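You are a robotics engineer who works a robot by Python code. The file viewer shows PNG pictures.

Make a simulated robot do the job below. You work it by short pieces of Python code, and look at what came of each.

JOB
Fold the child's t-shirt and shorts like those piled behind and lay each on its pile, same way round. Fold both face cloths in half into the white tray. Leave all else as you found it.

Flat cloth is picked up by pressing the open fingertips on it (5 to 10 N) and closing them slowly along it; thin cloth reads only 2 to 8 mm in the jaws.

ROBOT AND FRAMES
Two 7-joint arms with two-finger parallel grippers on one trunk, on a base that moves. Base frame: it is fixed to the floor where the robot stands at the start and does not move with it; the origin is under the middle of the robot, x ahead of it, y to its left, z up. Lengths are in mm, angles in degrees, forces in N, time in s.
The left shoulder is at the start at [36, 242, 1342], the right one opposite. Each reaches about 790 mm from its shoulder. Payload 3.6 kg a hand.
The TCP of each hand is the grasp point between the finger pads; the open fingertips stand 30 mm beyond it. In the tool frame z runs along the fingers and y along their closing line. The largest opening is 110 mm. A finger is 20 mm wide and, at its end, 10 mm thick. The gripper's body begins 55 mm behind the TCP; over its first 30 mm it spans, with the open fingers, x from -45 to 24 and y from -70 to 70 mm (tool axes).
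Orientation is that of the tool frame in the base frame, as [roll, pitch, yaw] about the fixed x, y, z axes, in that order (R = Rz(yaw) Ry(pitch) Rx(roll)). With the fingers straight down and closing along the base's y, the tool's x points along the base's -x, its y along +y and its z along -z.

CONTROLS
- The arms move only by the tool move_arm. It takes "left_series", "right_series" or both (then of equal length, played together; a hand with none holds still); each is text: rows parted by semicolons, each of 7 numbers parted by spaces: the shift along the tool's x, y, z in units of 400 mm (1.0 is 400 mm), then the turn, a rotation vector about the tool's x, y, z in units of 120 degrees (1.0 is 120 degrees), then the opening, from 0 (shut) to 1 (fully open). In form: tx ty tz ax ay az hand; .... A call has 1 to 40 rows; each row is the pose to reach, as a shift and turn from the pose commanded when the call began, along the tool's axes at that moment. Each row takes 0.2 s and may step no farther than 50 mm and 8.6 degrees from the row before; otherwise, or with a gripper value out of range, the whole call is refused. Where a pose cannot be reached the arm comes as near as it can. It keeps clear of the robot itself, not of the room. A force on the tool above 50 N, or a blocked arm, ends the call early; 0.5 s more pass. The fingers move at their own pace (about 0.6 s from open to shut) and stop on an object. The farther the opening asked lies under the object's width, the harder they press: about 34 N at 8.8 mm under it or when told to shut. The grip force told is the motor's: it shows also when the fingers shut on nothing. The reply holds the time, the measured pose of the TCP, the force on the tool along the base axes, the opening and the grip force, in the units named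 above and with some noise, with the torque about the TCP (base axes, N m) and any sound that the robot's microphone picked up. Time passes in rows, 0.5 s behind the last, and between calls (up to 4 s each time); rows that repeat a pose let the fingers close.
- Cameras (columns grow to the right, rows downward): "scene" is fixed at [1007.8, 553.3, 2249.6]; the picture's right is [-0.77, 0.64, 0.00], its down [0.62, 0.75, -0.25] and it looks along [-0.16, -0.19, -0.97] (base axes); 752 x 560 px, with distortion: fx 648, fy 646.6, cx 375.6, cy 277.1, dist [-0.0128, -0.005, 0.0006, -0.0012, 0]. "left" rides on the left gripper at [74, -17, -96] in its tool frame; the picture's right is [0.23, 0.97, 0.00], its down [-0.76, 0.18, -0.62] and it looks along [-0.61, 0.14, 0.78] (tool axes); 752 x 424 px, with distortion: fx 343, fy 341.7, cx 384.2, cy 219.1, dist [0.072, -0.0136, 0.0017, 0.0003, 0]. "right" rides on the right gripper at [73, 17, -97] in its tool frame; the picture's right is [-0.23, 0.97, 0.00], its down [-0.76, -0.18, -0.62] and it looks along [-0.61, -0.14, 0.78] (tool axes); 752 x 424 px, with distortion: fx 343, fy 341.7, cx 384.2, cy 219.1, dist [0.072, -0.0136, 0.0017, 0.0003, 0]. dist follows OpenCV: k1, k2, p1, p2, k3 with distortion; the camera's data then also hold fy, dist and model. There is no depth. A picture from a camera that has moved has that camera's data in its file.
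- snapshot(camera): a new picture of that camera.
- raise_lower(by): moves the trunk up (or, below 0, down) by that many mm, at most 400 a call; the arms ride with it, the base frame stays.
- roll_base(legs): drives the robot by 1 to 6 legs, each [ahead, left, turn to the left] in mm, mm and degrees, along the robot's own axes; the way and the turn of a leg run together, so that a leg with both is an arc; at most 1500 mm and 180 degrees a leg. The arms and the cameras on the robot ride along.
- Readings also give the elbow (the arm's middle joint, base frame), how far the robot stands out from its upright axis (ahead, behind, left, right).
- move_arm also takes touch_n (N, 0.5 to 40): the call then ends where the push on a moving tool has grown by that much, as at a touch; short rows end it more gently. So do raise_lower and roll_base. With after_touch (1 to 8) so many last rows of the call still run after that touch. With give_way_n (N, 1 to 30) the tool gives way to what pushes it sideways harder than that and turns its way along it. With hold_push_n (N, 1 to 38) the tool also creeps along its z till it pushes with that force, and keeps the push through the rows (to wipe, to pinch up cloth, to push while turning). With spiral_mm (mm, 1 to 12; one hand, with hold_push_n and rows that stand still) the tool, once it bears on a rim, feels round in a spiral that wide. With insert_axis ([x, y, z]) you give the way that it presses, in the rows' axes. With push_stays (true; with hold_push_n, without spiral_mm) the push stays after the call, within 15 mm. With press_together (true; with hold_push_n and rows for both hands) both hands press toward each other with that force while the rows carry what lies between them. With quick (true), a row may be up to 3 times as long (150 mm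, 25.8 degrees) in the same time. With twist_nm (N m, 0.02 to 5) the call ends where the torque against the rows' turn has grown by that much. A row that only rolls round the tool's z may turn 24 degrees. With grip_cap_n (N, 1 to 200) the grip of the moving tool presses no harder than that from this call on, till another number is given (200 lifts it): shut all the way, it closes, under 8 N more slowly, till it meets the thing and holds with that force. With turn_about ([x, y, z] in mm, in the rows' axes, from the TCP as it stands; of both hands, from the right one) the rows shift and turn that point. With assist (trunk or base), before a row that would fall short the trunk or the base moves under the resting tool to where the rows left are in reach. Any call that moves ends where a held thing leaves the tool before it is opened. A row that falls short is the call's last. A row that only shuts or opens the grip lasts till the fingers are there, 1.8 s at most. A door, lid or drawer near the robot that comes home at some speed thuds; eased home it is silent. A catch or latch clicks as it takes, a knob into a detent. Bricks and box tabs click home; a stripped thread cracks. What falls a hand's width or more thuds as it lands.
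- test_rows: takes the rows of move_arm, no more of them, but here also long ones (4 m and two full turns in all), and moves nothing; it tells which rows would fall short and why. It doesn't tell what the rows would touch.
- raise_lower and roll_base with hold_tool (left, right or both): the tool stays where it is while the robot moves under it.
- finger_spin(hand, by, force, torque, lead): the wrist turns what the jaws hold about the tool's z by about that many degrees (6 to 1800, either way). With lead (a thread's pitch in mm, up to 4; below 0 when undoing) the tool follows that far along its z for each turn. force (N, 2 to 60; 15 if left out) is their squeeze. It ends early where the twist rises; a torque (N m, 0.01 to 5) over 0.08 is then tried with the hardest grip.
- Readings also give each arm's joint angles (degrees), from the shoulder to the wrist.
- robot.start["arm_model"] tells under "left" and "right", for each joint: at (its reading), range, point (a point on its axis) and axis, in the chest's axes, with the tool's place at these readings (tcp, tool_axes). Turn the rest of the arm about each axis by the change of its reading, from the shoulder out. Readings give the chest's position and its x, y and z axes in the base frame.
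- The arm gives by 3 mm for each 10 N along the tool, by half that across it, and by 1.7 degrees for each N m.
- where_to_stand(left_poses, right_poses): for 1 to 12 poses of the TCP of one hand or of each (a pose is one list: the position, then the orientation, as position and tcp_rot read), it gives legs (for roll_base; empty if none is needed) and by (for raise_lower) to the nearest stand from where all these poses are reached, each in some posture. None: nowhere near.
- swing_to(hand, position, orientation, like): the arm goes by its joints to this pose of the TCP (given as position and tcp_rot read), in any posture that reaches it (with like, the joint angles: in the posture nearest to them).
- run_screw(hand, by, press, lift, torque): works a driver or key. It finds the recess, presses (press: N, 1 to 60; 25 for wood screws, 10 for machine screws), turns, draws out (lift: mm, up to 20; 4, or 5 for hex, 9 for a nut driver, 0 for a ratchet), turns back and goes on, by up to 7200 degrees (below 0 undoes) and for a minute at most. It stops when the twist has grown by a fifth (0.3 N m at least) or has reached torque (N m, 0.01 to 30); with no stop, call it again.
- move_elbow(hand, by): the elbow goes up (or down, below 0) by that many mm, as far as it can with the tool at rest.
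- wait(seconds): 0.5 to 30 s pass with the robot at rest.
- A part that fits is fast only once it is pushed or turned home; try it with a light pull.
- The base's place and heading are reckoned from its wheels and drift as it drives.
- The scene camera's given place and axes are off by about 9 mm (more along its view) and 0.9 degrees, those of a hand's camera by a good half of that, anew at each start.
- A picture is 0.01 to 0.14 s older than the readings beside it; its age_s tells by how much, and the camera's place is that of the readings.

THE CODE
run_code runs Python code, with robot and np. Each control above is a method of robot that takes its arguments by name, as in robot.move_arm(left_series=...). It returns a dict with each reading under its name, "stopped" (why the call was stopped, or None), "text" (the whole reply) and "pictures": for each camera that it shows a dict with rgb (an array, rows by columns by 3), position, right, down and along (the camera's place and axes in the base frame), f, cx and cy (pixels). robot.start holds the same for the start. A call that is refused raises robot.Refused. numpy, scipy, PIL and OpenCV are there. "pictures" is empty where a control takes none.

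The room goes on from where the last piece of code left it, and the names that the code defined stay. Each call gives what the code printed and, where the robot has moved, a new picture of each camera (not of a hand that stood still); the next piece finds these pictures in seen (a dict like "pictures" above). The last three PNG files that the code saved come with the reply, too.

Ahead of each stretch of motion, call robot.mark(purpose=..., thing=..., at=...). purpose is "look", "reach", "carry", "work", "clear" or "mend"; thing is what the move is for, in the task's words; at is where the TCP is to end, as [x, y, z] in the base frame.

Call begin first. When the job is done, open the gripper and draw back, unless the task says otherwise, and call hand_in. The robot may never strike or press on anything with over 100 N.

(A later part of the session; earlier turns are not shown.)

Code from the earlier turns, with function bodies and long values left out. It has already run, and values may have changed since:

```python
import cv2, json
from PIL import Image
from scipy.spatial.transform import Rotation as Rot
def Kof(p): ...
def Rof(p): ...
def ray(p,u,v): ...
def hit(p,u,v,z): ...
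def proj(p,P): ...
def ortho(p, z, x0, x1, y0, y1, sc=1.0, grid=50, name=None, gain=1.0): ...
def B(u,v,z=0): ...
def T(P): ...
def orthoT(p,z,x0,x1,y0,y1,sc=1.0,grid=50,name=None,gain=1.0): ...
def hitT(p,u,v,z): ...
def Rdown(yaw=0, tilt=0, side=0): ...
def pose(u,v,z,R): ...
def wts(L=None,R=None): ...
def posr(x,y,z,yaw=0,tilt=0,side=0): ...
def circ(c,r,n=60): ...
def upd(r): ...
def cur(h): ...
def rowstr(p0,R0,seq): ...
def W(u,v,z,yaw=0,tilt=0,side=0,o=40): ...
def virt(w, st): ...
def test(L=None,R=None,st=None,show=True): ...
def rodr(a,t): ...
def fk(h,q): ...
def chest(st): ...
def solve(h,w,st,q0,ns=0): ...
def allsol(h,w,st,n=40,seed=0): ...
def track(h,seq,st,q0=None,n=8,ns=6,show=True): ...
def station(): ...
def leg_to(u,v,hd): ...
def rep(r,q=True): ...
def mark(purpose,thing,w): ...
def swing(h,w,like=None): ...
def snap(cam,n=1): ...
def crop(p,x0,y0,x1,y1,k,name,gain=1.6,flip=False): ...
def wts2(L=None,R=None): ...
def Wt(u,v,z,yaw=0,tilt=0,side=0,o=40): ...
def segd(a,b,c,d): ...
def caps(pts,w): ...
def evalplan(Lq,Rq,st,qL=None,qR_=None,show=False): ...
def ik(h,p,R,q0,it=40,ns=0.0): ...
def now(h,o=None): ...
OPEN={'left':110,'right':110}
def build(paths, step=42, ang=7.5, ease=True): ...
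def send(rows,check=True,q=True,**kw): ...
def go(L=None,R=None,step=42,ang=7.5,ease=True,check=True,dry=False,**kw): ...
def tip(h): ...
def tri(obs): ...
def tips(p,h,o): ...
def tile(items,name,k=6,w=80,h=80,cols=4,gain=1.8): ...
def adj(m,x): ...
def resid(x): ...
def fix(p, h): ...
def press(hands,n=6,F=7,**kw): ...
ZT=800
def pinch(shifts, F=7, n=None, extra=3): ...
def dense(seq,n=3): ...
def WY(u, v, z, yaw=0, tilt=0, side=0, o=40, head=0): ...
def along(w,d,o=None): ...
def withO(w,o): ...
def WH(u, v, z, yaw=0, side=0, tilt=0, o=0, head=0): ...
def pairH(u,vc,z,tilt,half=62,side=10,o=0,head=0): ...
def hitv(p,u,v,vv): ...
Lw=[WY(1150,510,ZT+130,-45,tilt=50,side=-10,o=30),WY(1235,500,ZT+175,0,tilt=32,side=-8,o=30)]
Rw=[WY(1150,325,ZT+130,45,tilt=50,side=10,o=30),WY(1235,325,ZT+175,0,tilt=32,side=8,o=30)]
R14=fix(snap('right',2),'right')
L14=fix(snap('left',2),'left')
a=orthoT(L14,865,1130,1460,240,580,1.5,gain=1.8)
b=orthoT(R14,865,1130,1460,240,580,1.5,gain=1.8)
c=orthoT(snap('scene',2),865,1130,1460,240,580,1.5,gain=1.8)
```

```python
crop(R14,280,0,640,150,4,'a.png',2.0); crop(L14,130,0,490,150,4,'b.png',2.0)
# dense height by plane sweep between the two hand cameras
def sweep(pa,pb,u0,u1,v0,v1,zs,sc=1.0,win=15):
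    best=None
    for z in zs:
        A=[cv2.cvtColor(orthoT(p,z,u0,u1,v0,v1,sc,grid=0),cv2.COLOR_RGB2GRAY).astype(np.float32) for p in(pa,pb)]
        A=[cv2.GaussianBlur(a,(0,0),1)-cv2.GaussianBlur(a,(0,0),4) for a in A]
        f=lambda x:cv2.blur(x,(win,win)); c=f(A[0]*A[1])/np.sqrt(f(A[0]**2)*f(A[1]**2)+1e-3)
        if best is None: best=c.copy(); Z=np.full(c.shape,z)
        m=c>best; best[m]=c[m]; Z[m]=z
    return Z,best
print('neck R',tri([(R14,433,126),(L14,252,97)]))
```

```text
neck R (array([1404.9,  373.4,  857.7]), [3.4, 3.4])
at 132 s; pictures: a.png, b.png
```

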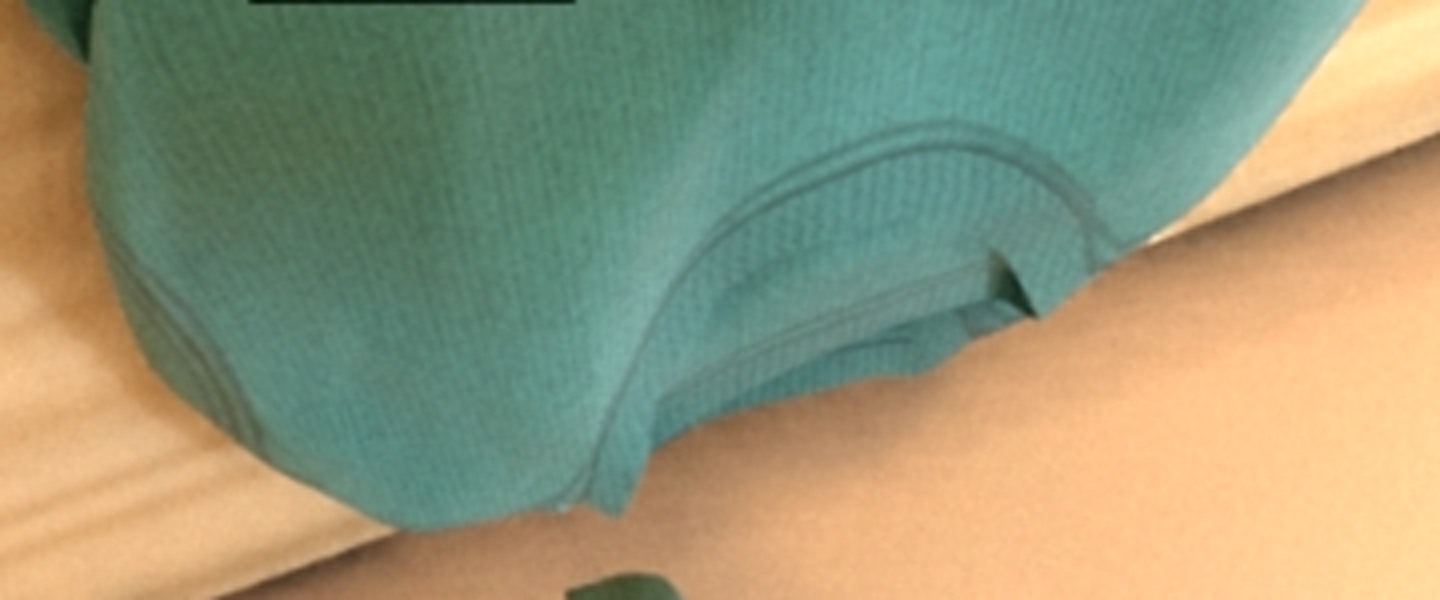

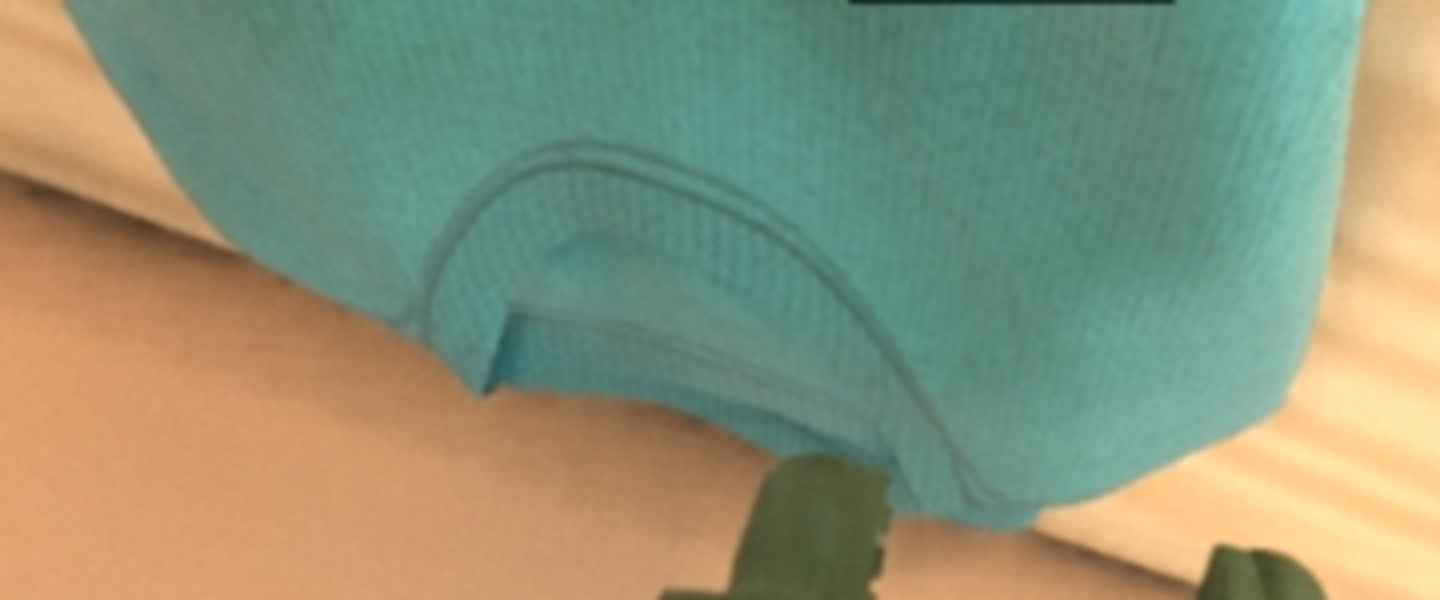

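```python
PL=WY(1362,484,850,0,tilt=43,head=-17,o=28); PR=WY(1366,347,850,0,tilt=43,head=17,o=28)
wts2([PL],[PR])
for st in [station(),(630,413,0,1175),(640,413,0,1140),(613,413,0,1100),(630,413,0,1120)]:
    print(np.round(st),evalplan([PL,PL],[PR,PR],st),end=' '); test([along(PL,-60),PL],[along(PR,-60),PR],st)
```

```text
[] -200.0 -> u,v [613. 413.] hd 0.0
[ 613.  413.    0. 1176.] (10, 15, 183, 15) every row is in reach
[ 630  413    0 1175] (0, 15, 187, 19) every row is in reach
[ 640  413    0 1140] (0, 15, 192, 22) every row is in reach
[ 613  413    0 1100] (0, 15, 197, 18) every row is in reach
[ 630  413    0 1120] (0, 15, 195, 21) every row is in reach
at 132 s; pictures: scene
```

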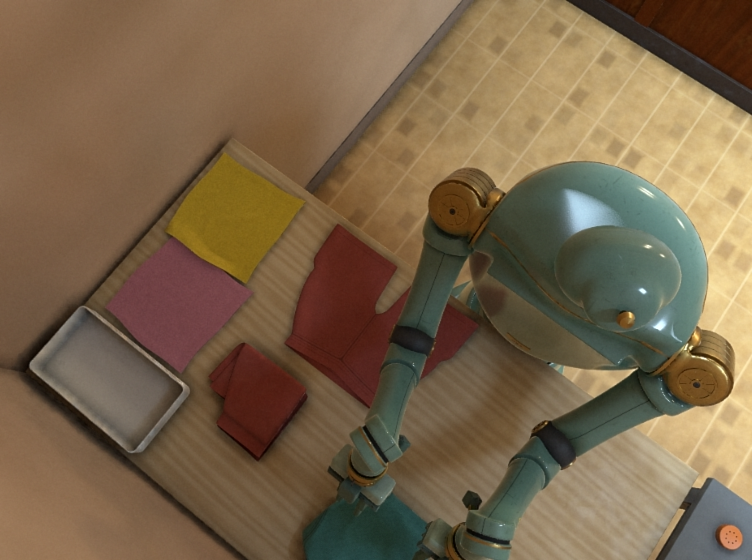

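```python
mark('mend',"t-shirt's shoulders",PL)
PL=WY(1358,484,858,0,tilt=43,head=-17,o=28); PR=WY(1364,347,858,0,tilt=43,head=17,o=28)
up=lambda w,dz,o=None:(w[0]+[0,0,dz],w[1],w[2] if o is None else o)
r=go([up(along(PL,-8),50),PL],[up(along(PR,-8),50),PR],step=26)
r=press(['left','right'],7,F=3)
print(tip('left'),tip('right'))
```

```text
rows 8
stopped: None | t 134.4 | station [ 613.4  412.8    0.  1176.2]
  left [1338.5  490.7  880.4] zax [ 0.65 -0.2  -0.73] F [0.4, -0.1, 1.3] open 28.2 grip 0.1 q [ 59.  -2. -27.  55.  33. -68.  26.] elbow [946. 632. 992.]
  right [1344.2  341.3  881.2] zax [ 0.65  0.2  -0.73] F [-0.3, -0.4, 0.6] open 27.9 grip 0.2 q [ 61.  -1. -30.  51.  35. -66.  27.] elbow [ 952.  194. 1003.]
  >> left joints allow a turn about the tool's z of [230.0, -170.0]
  >> right joints allow a turn about the tool's z of [170.0, -220.0]
stopped: None | t 136.3 | station [ 613.4  412.8    0.  1176.1]
  left [1339.5  490.6  880.1] zax [ 0.65 -0.2  -0.73] F [-0.6, -0.1, 2.2] open 28.2 grip 0.0 
  right [1346.1  341.4  879. ] zax [ 0.65  0.2  -0.73] F [-0.5, -0.3, 1.1] open 27.9 grip 0.0 
  >> left joints allow a turn about the tool's z of [220.0, -170.0]
  >> right joints allow a turn about the tool's z of [170.0, -220.0]
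[1359.04183058  484.72926453  858.12454983] [1365.67826609  347.35240908  857.02384692]
at 136 s; pictures: scene, right, left
```

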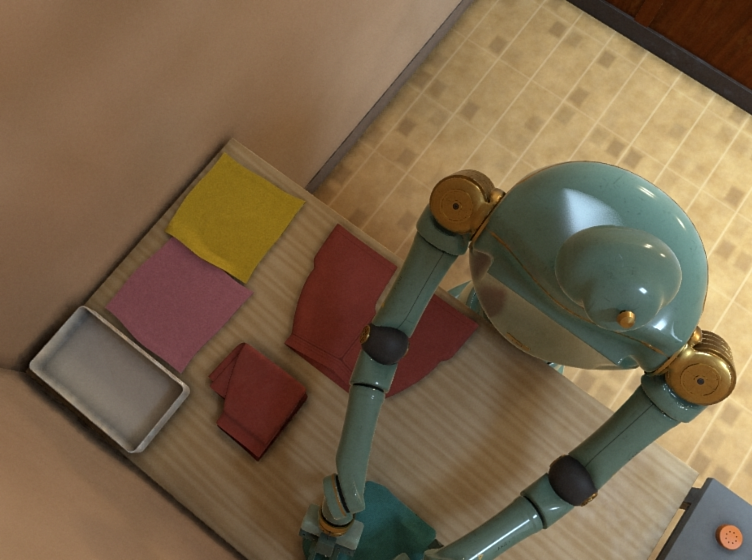

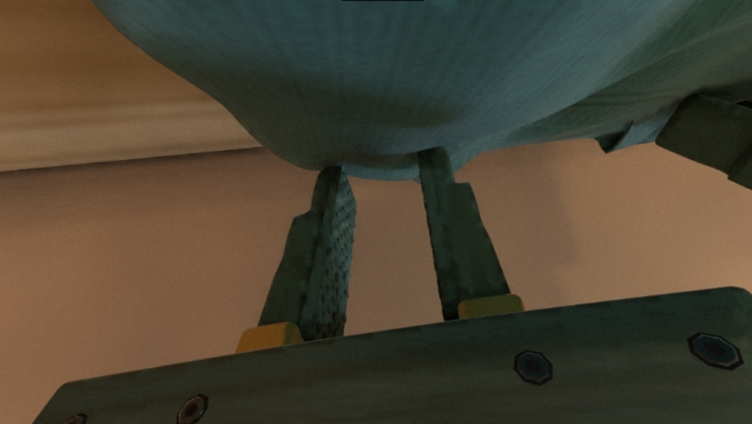

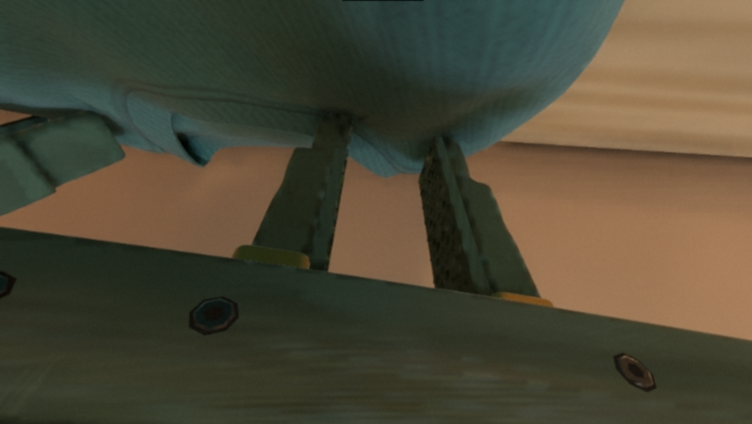

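```python
r=pinch({'left':(0,0,0),'right':(0,0,0)},F=3.5,n=5,extra=0)
print(tip('left'),tip('right'))
if min(r['left_opening'],r['right_opening'])>1.2:
    r=go([WY(1335,484,905,0,tilt=43,head=-17,o=0),WY(1290,484,960,0,tilt=45,head=-17,o=0)],[WY(1341,347,905,0,tilt=43,head=17,o=0),WY(1294,347,960,0,tilt=45,head=17,o=0)],step=18)
```

```text
stopped: None | t 143.3 | station [ 613.5  412.9    0.  1176.1]
  left [1342.3  489.6  879. ] zax [ 0.65 -0.2  -0.73] F [-0.6, -0.3, 4.2] open 3.0 grip 35.0 
  right [1351.   343.1  873.5] zax [ 0.65  0.2  -0.73] F [-0.4, -0.1, 4.0] open 0.0 grip 20.5 
  >> left joints allow a turn about the tool's z of [220.0, -170.0]
  >> right joints allow a turn about the tool's z of [170.0, -220.0]
[1361.96565397  483.59869214  857.13147411] [1370.54195958  349.11450556  851.55992363]
at 143 s; pictures: scene, right, left
```

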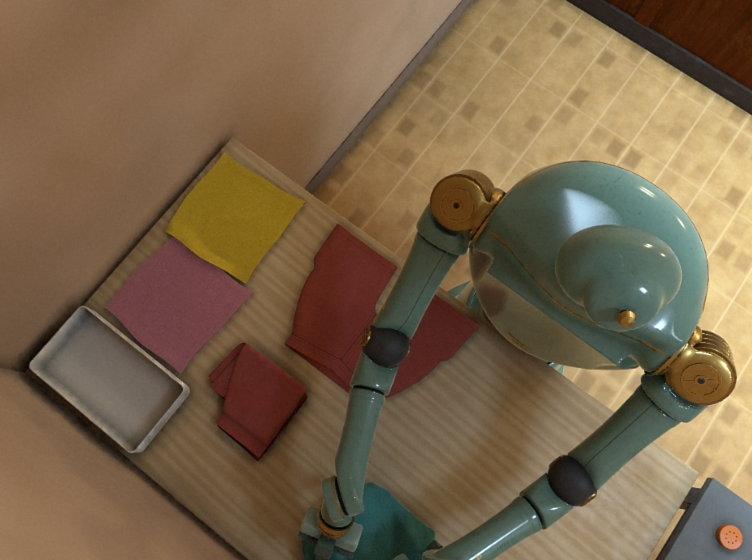

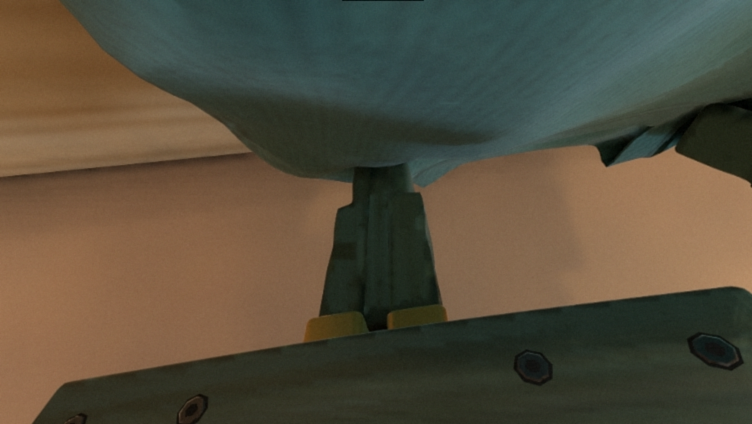

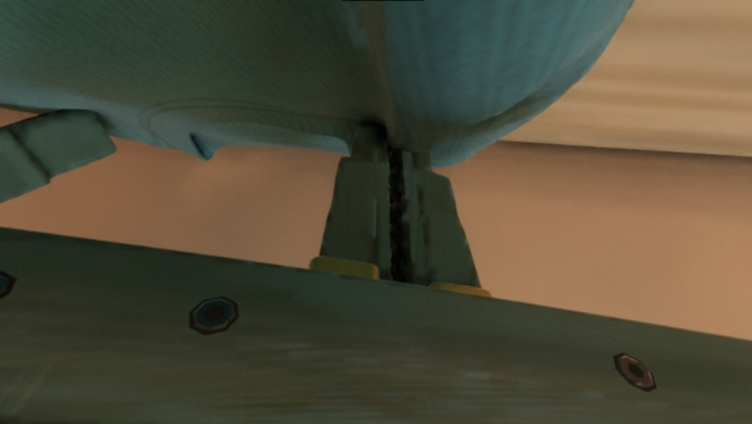

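```python
w=now('right',0)
r=send({'right':[along(w,-10,12),along(w,-14,28),along(w,-10,36),along(w,-2,36)]},q=False)
r=press(['right'],5,F=5); print(tip('right'))
r=pinch({'right':(0,0,0)},F=5,n=5,extra=0); print(tip('right'))
if min(r['left_opening'],r['right_opening'])>1.2:
    r=go([WY(1335,484,905,0,tilt=43,head=-17,o=0),WY(1290,484,960,0,tilt=45,head=-17,o=0)],[WY(1341,348,905,0,tilt=43,head=17,o=0),WY(1294,348,960,0,tilt=45,head=17,o=0)],step=18)
```

```text
stopped: None | t 145.1 | station [ 613.4  412.8    0.  1176.1]
  left [1342.4  489.6  879. ] zax [ 0.65 -0.2  -0.73] F [-0.2, -0.1, 4.3] open 3.0 grip 34.0 
  right [1350.6  343.1  873.6] zax [ 0.65  0.2  -0.73] F [-1.0, -1.2, 3.0] open 36.1 grip 0.0 
  >> right joints allow a turn about the tool's z of [170.0, -220.0]
stopped: None | t 146.5 | station [ 613.4  412.8    0.  1176.1]
  left [1342.5  489.7  879. ] zax [ 0.65 -0.2  -0.73] F [-0.3, 0.3, 3.8] open 3.0 grip 34.2 
  right [1351.4  343.1  873. ] zax [ 0.65  0.2  -0.73] F [-1.4, -1.4, 3.9] open 36.1 grip 0.1 
  >> right joints allow a turn about the tool's z of [170.0, -220.0]
[1370.97581488  349.17647516  851.09596577]
stopped: None | t 148.5 | station [ 613.4  412.8    0.  1176.1]
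  left [1341.9  489.5  879. ] zax [ 0.66 -0.2  -0.73] F [1.1, 0.0, 4.4] open 3.0 grip 34.0 
  right [1353.   343.9  872.5] zax [ 0.66  0.21 -0.73] F [-0.7, -0.1, 5.3] open 3.1 grip 28.5 
  >> right joints allow a turn about the tool's z of [170.0, -220.0]
[1372.74776462  350.1171211   850.73959747]
rows 8
stopped: None | t 151.2 | station [ 613.4  412.8    0.  1176. ]
  left [1270.3  489.4  978.9] zax [ 0.67 -0.2  -0.71] F [0.2, -1.1, -0.1] open 3.0 grip 34.7 q [  51.   -2.  -21.   88.   39. -100.   39.] elbow [920. 631. 961.]
  right [1273.8  341.3  980.1] zax [ 0.67  0.2  -0.71] F [-0.2, 0.7, 0.4] open 3.0 grip 28.6 q [  53.   -0.  -24.   87.   41. -100.   42.] elbow [927. 186. 968.]
  >> left joints allow a turn about the tool's z of [250.0, -80.0]
  >> right joints allow a turn about the tool's z of [90.0, -250.0]
at 151 s; pictures: scene, right, left
```

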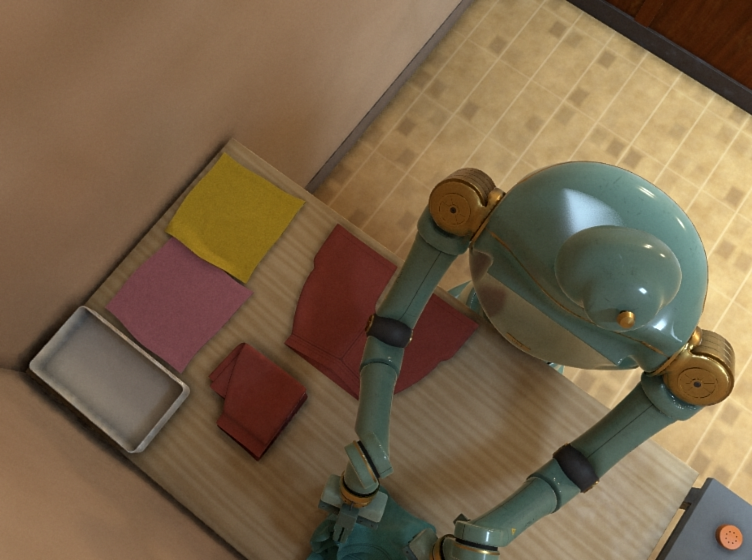

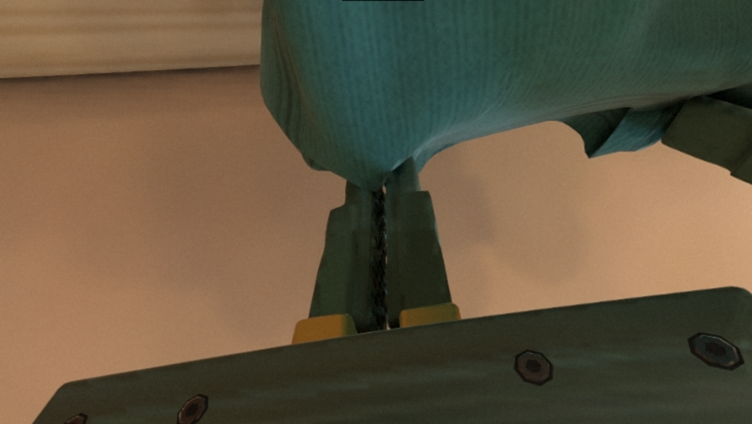

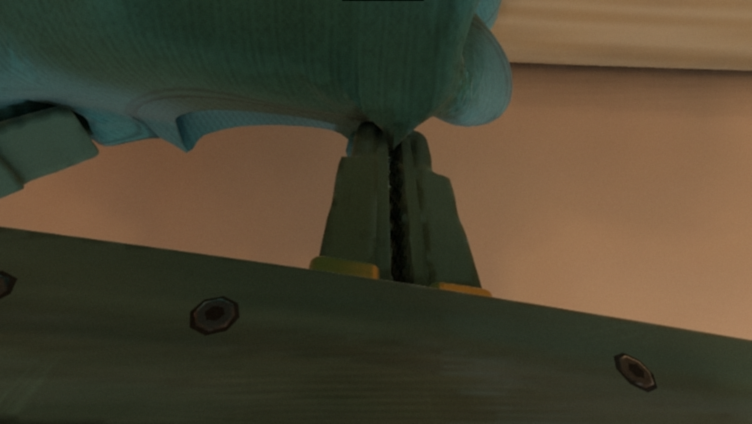

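```python
def pairS(u,vc,z,tilt,half=68,head=17,o=0): return WY(u-2,vc+half,z,0,tilt=tilt,head=-head,o=o),WY(u+2,vc-half,z,0,tilt=tilt,head=head,o=o)
def go2(a,**kw): return go([x for x,y in a],[y for x,y in a],**kw)
mark('mend',"t-shirt, opened back onto the table",pairS(1090,440,1000,55)[0])
r=go2([pairS(1230,416,1010,48),pairS(1160,422,1025,52),pairS(1090,435,1000,55)],step=20,ang=4)
orthoT(snap('scene',2),840,900,1460,200,700,1.6,gain=1.7,name='c.png');
```

```text
rows 12
stopped: None | t 154.4 | station [ 613.4  412.8    0.  1175.7]
  left [1064.6  510.6 1017. ] zax [ 0.78 -0.24 -0.58] F [0.0, -0.7, -0.5] open 3.0 grip 33.9 q [  23.   -2.  -25.  142.   41. -127.   52.] elbow [791. 633. 877.]
  right [1068.6  360.2 1016.7] zax [ 0.79  0.24 -0.57] F [-0.1, 1.0, 0.3] open 3.0 grip 28.2 q [  27.   -1.  -35.  137.   36. -125.   60.] elbow [811. 195. 884.]
  >> left joints allow a turn about the tool's z of [330.0, -10.0]
  >> right joints allow a turn about the tool's z of [20.0, -340.0]
at 155 s; pictures: scene, right, left, c.png
```

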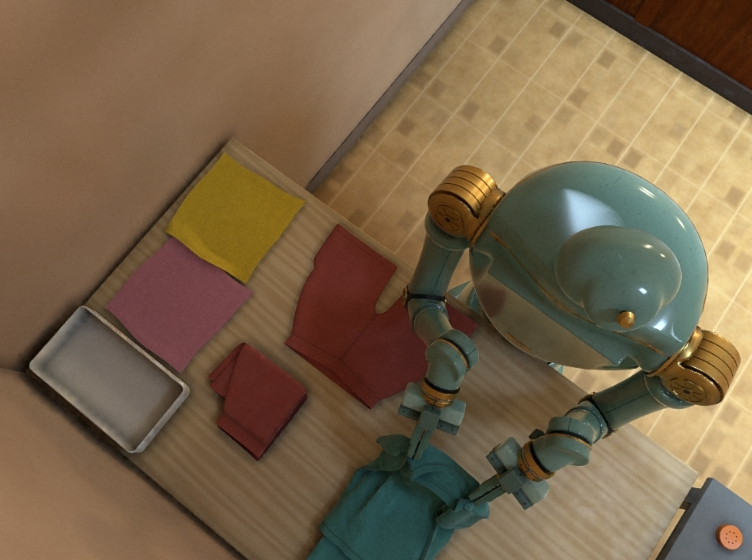

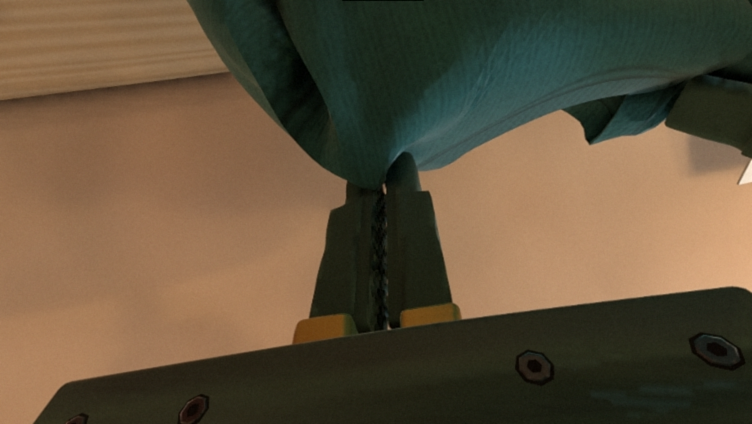

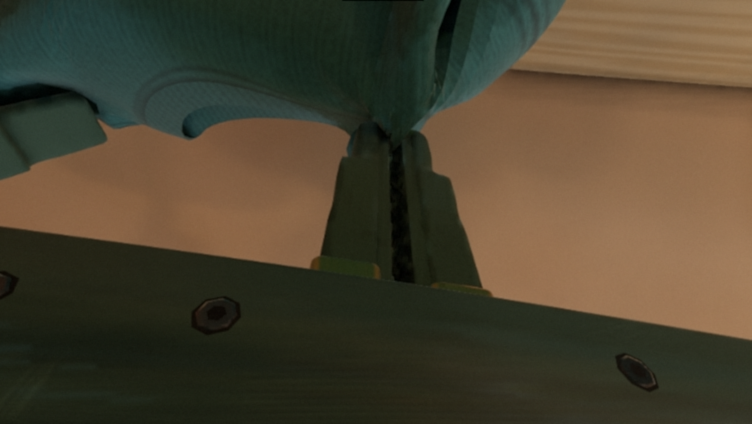

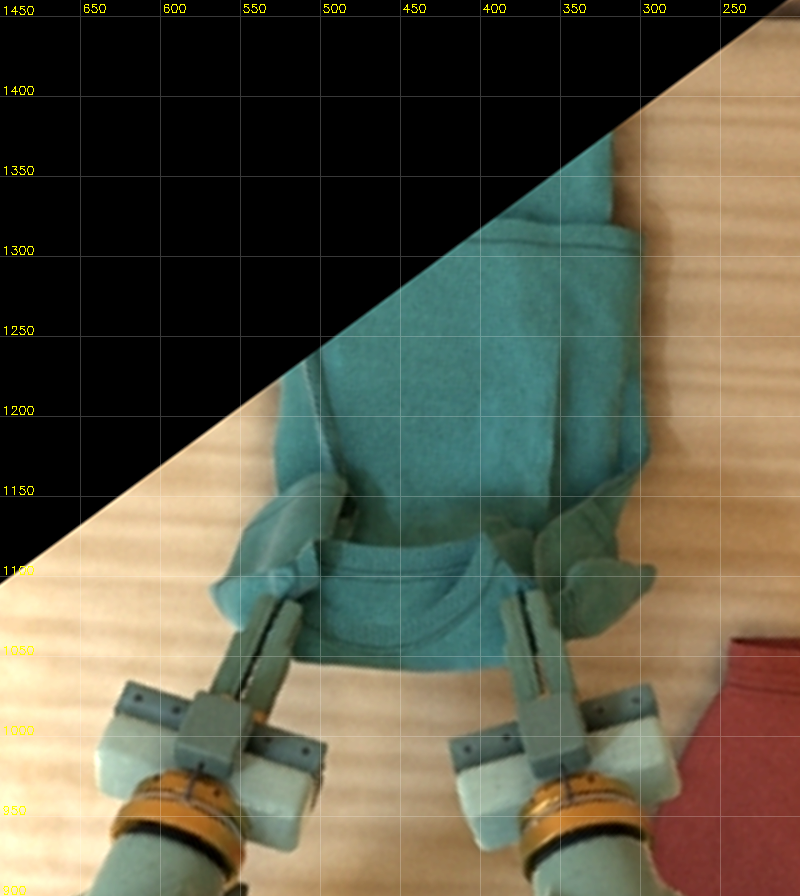

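```python
mark('mend',"t-shirt, opened back onto the table",pairS(868,525,830,50)[0])
r=rep(robot.roll_base(legs=[leg_to(420,515,0)],hold_tool='both'))
r=go2([pairS(1010,475,975,55),pairS(930,515,915,55),pairS(885,525,870,55)],step=20,ang=4)
orthoT(snap('scene',2),815,740,1300,250,750,1.6,gain=1.7,name='c.png');
```

```text
stopped: None | t 159.9 | station [4.2200e+02 5.1360e+02 3.0000e-01 1.1758e+03]
  left [1068.4  509.3 1017.7] zax [ 0.78 -0.24 -0.57] F [0.4, -1.4, -0.3] open 3.0 grip 33.6 q [ 52.  -7. -31.  90.  29. -92.  46.] elbow [729. 702. 966.]
  right [1072.7  359.  1016.4] zax [ 0.78  0.24 -0.57] F [-0.2, 0.9, 0.4] open 3.0 grip 28.4 q [ 48.  12. -19. 101.  47. -93.  37.] elbow [714. 215. 950.]
rows 14
stopped: None | t 164.0 | station [4.2200e+02 5.1360e+02 3.0000e-01 1.1753e+03]
  left [859.4 600.3 887.2] zax [ 0.78 -0.24 -0.57] F [0.5, -1.0, -0.6] open 2.9 grip 33.8 q [  8.  16. -36. 133.  16. -85.  49.] elbow [519. 821. 867.]
  right [864.5 450.9 886.6] zax [ 0.78  0.24 -0.57] F [0.0, 0.5, 0.6] open 3.0 grip 28.6 q [ 12.  14. -40. 130.  13. -87.  53.] elbow [539. 214. 867.]
  >> left joints allow a turn about the tool's z of [330.0, -50.0]
  >> right joints allow a turn about the tool's z of [40.0, -340.0]
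at 164 s; pictures: scene, right, left, c.png
```

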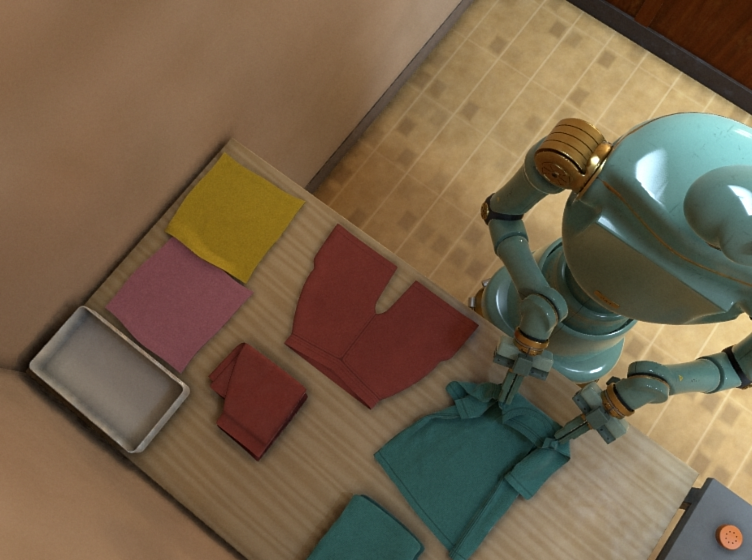

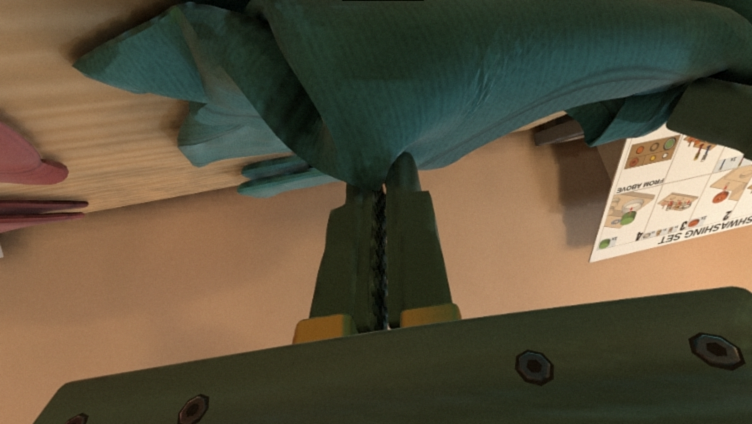

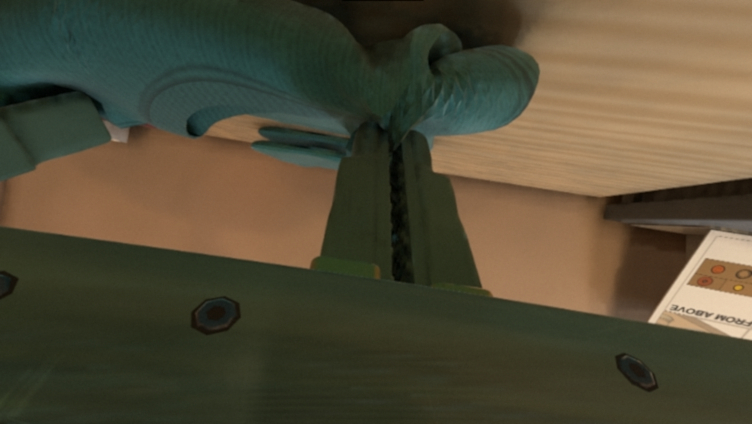

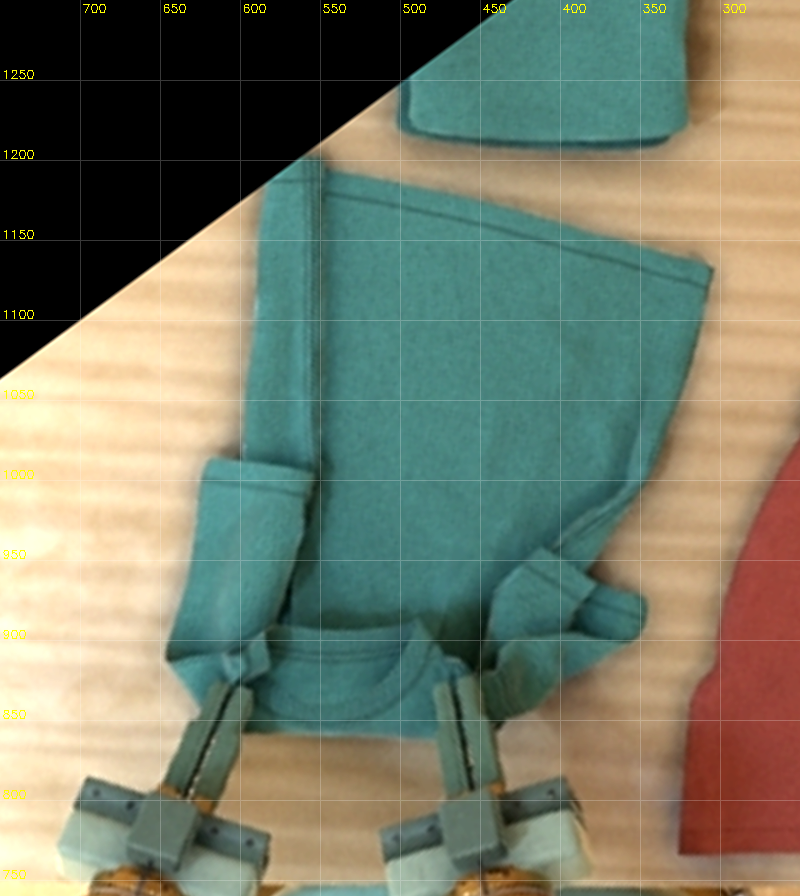

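```python
def pairS2(u,vc,z,tilt,rot=0,o=0):
    d=Rot.from_euler('z',rot,degrees=True).apply([0,68,0])
    return WY(u+d[0],vc+d[1],z,0,tilt=tilt,head=-17+rot,o=o),WY(u-d[0],vc-d[1],z,0,tilt=tilt,head=17+rot,o=o)
r=go2([pairS2(872,570,858,52,8),pairS2(858,612,842,48,14),pairS2(852,615,832,45,12)],step=16,ang=4)
a=pairS2(852,615,832,45,12,o=0)
r=send({'left':[withO(a[0],10),withO(a[0],20),along(a[0],-15,20),along(a[0],-40,20)],'right':[withO(a[1],10),withO(a[1],20),along(a[1],-15,20),along(a[1],-40,20)]},q=False)
r=go([WY(850,720,ZT+150,0,tilt=15,head=-10,o=30)],[WY(850,490,ZT+150,0,tilt=15,head=10,o=30)])
orthoT(snap('scene',2),810,720,1280,280,820,1.8,gain=1.7,name='c.png');
```

```text
rows 8
stopped: None | t 166.1 | station [4.2200e+02 5.1360e+02 3.0000e-01 1.1755e+03]
  left [816.7 683.2 853.5] zax [ 0.7  -0.07 -0.71] F [0.5, -0.9, -0.2] open 2.9 grip 34.3 q [ -3.  19. -25. 139.  20. -94.  55.] elbow [461. 844. 875.]
  right [846.9 538.5 853.9] zax [ 0.62  0.34 -0.71] F [-0.5, 0.5, 0.3] open 3.0 grip 28.5 q [ 17.   4. -47. 119.  22. -94.  48.] elbow [564. 270. 866.]
  >> left joints allow a turn about the tool's z of [330.0, -50.0]
  >> right joints allow a turn about the tool's z of [30.0, -330.0]
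NOT SENT: left hand would fall short: row 4 (row 4: joint 4 at its end (1 is at the shoulder); short by 15.0 mm and 0.0 degrees; the last pose is in reach with the trunk moved by 50.0 mm; with assist the robot looks for a place from which the rows are in reach)
rows 5
stopped: None | t 170.1 | station [4.2200e+02 5.1360e+02 3.0000e-01 1.1769e+03]
  left [842.6 720.8 978.8] zax [ 0.25 -0.04 -0.97] F [0.0, -0.3, -0.3] open 29.8 grip 0.0 q [  60.   48.  -48.  132.  116. -137.  109.] elbow [ 686.  971. 1048.]
  right [843.1 488.2 978.8] zax [ 0.25  0.05 -0.97] F [-0.3, -0.2, 0.4] open 29.6 grip 0.0 q [  81.   18.  -75.  118.  112. -131.  130.] elbow [ 794.  199. 1089.]
  >> left joints allow a turn about the tool's z of [290.0, -70.0]
  >> right joints allow a turn about the tool's z of [50.0, -320.0]
at 170 s; pictures: scene, right, left, c.png
```

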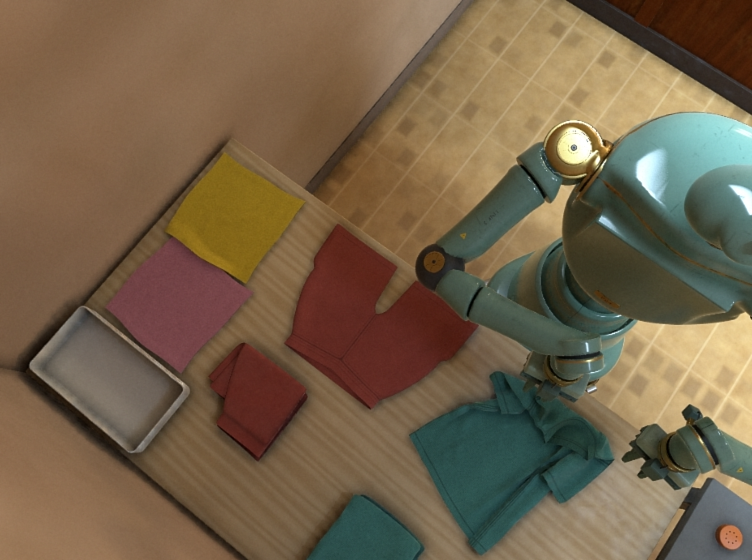

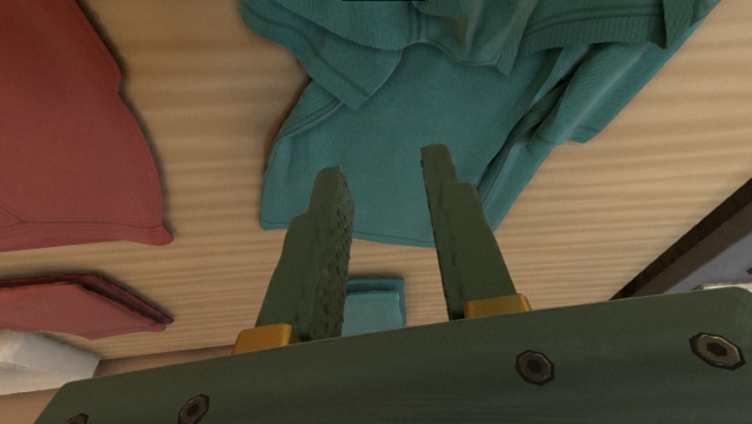

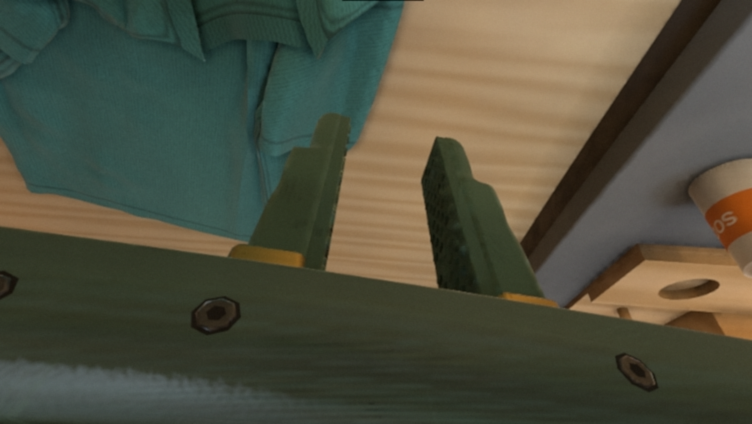

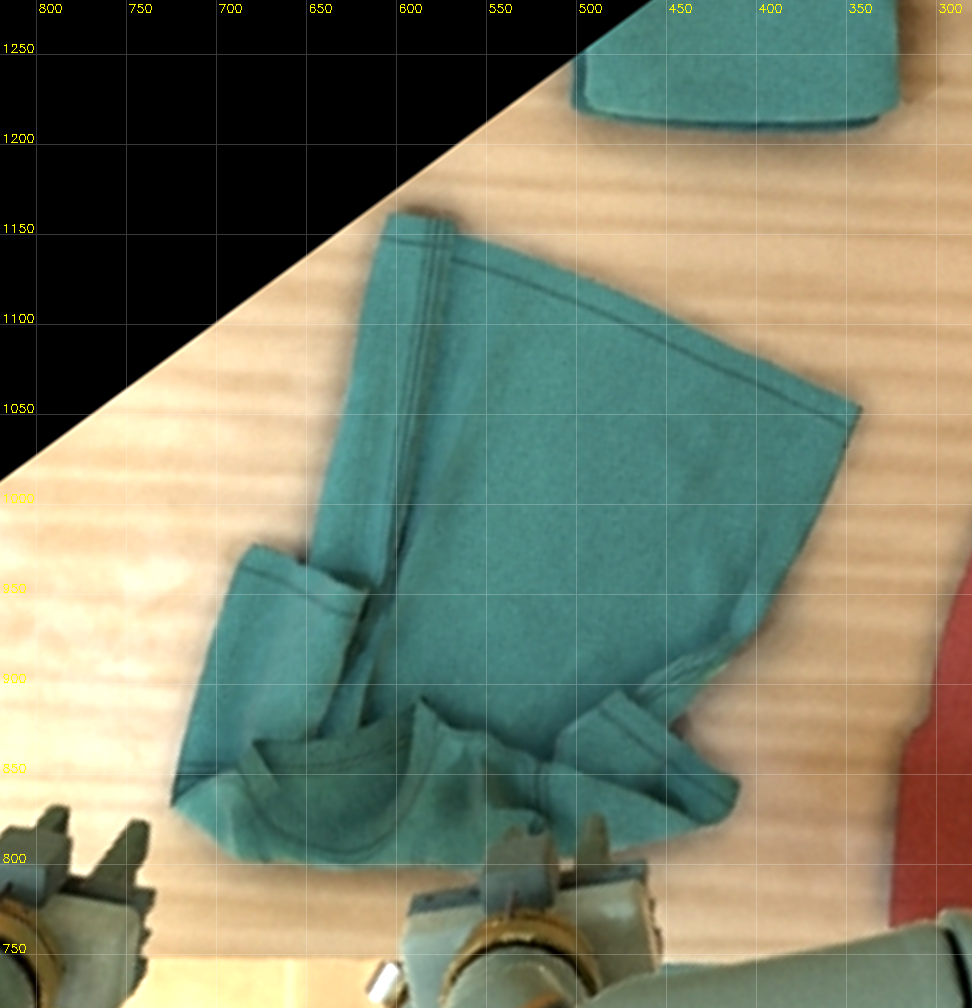

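```python
class Short(Exception): pass
def send(rows,check=True,q=True,**kw):
    a={h+'_series':rowstr(*cur(h),w) for h,w in rows.items()}
    if check:
        t=robot.test_rows(**a)
        if 'every row is in reach' not in t['text']: raise Short('NOT SENT: '+t['text'])
    r=robot.move_arm(**a,**kw)
    for h,w in rows.items(): OPEN[h]=w[-1][2]
    return rep(r,q)
def pairG(u,vc,z,tilt,rot=0,half=122,hl=0,hr=0,o=0):
    d=Rot.from_euler('z',rot,degrees=True).apply([0,half,0])
    return WY(u+d[0],vc+d[1],z,0,tilt=tilt,head=hl+rot,o=o),WY(u-d[0],vc-d[1],z,0,tilt=tilt,head=hr+rot,o=o)
GL=WY(1140,600,ZT+12,0,tilt=38,head=-13,o=30); GR=WY(1045,371,ZT+12,0,tilt=38,head=-25,o=34)
seq=[(GL,GR),pairG(1030,515,ZT+130,45,-15,hl=5),pairG(920,570,ZT+310,55,-5,hl=5),pairG(850,595,ZT+470,55,0,hl=5),pairG(795,595,ZT+440,45,0,hl=5),pairG(950,595,ZT+270,50,0),pairG(1180,595,ZT+18,45,0)]
for st in[(450,570,0,1175),(465,580,0,1175)]:
    print(evalplan([a for a,b in seq],[b for a,b in seq],st),end=' '); test(dense([a for a,b in seq],2),dense([b for a,b in seq],2),st)
```

```text
(0, 73, 70, 5) every row is in reach
(0, 73, 63, 5) left hand would fall short: row 10 (row 10: joint 4 at its end (1 is at the shoulder); short by 10.0 mm and 1.0 degrees; another posture of the arm reaches the last pose; with assist the robot looks for a place from which the rows are in reach)
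right hand would fall short: row 5, 6 (row 5: joint 4 at its end (1 is at the shoulder); short by 23.0 mm and 2.0 degrees; another posture of the arm reaches the last pose; with assist the robot looks for a place from which the rows are in reach)
at 170 s; pictures: scene
```

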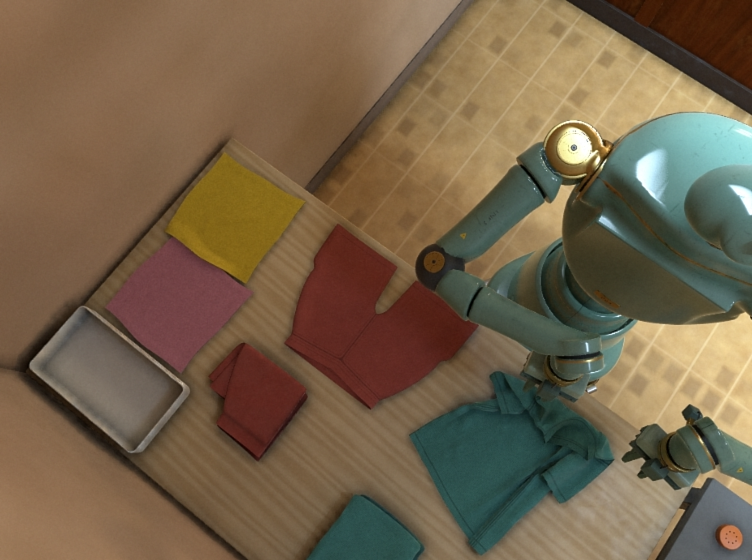

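```python
mark('mend',"t-shirt's hem, to lay the shirt flat again",GL)
r=rep(robot.roll_base(legs=[leg_to(448,572,0)]),False)
r=go([up(along(GL,-15),35)],[up(along(GR,-15),35)])
R9=fix(snap('right',2),'right'); L9=fix(snap('left',2),'left')
a=orthoT(L9,ZT+5,1040,1220,500,700,3.5,gain=1.8,grid=20); b=orthoT(R9,ZT+2,950,1130,280,480,3.5,gain=1.8,grid=20)
Image.fromarray(np.hstack([a,b])).save('a.png')
```

```text
stopped: None | t 171.4 | station [4.502e+02 5.726e+02 3.000e-01 1.177e+03]
  left [869.5 778.9 978.6] zax [ 0.25 -0.04 -0.97] F [0.1, -0.4, -0.3] open 29.8 grip 0.0 
  right [868.8 546.2 978.8] zax [ 0.25  0.04 -0.97] F [-0.3, -0.2, 0.3] open 29.6 grip 0.1 
rows 8
stopped: None | t 174.2 | station [4.5010e+02 5.7220e+02 3.0000e-01 1.1762e+03]
  left [1112.2  605.4  883.3] zax [ 0.6  -0.13 -0.79] F [-0.3, -0.4, -0.2] open 29.8 grip 0.1 q [ 61.   6. -50.  70.  45. -84.  58.] elbow [782. 819. 993.]
  right [1019.1  382.3  882.5] zax [ 0.56 -0.26 -0.79] F [-0.2, -0.1, 0.6] open 32.8 grip 0.0 q [  65.   32.  -72.  102.   61. -113.  123.] elbow [ 761.  184. 1025.]
  >> left joints allow a turn about the tool's z of [250.0, -140.0]
  >> right joints allow a turn about the tool's z of [110.0, -310.0]
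at 174 s; pictures: scene, right, left, a.png
```

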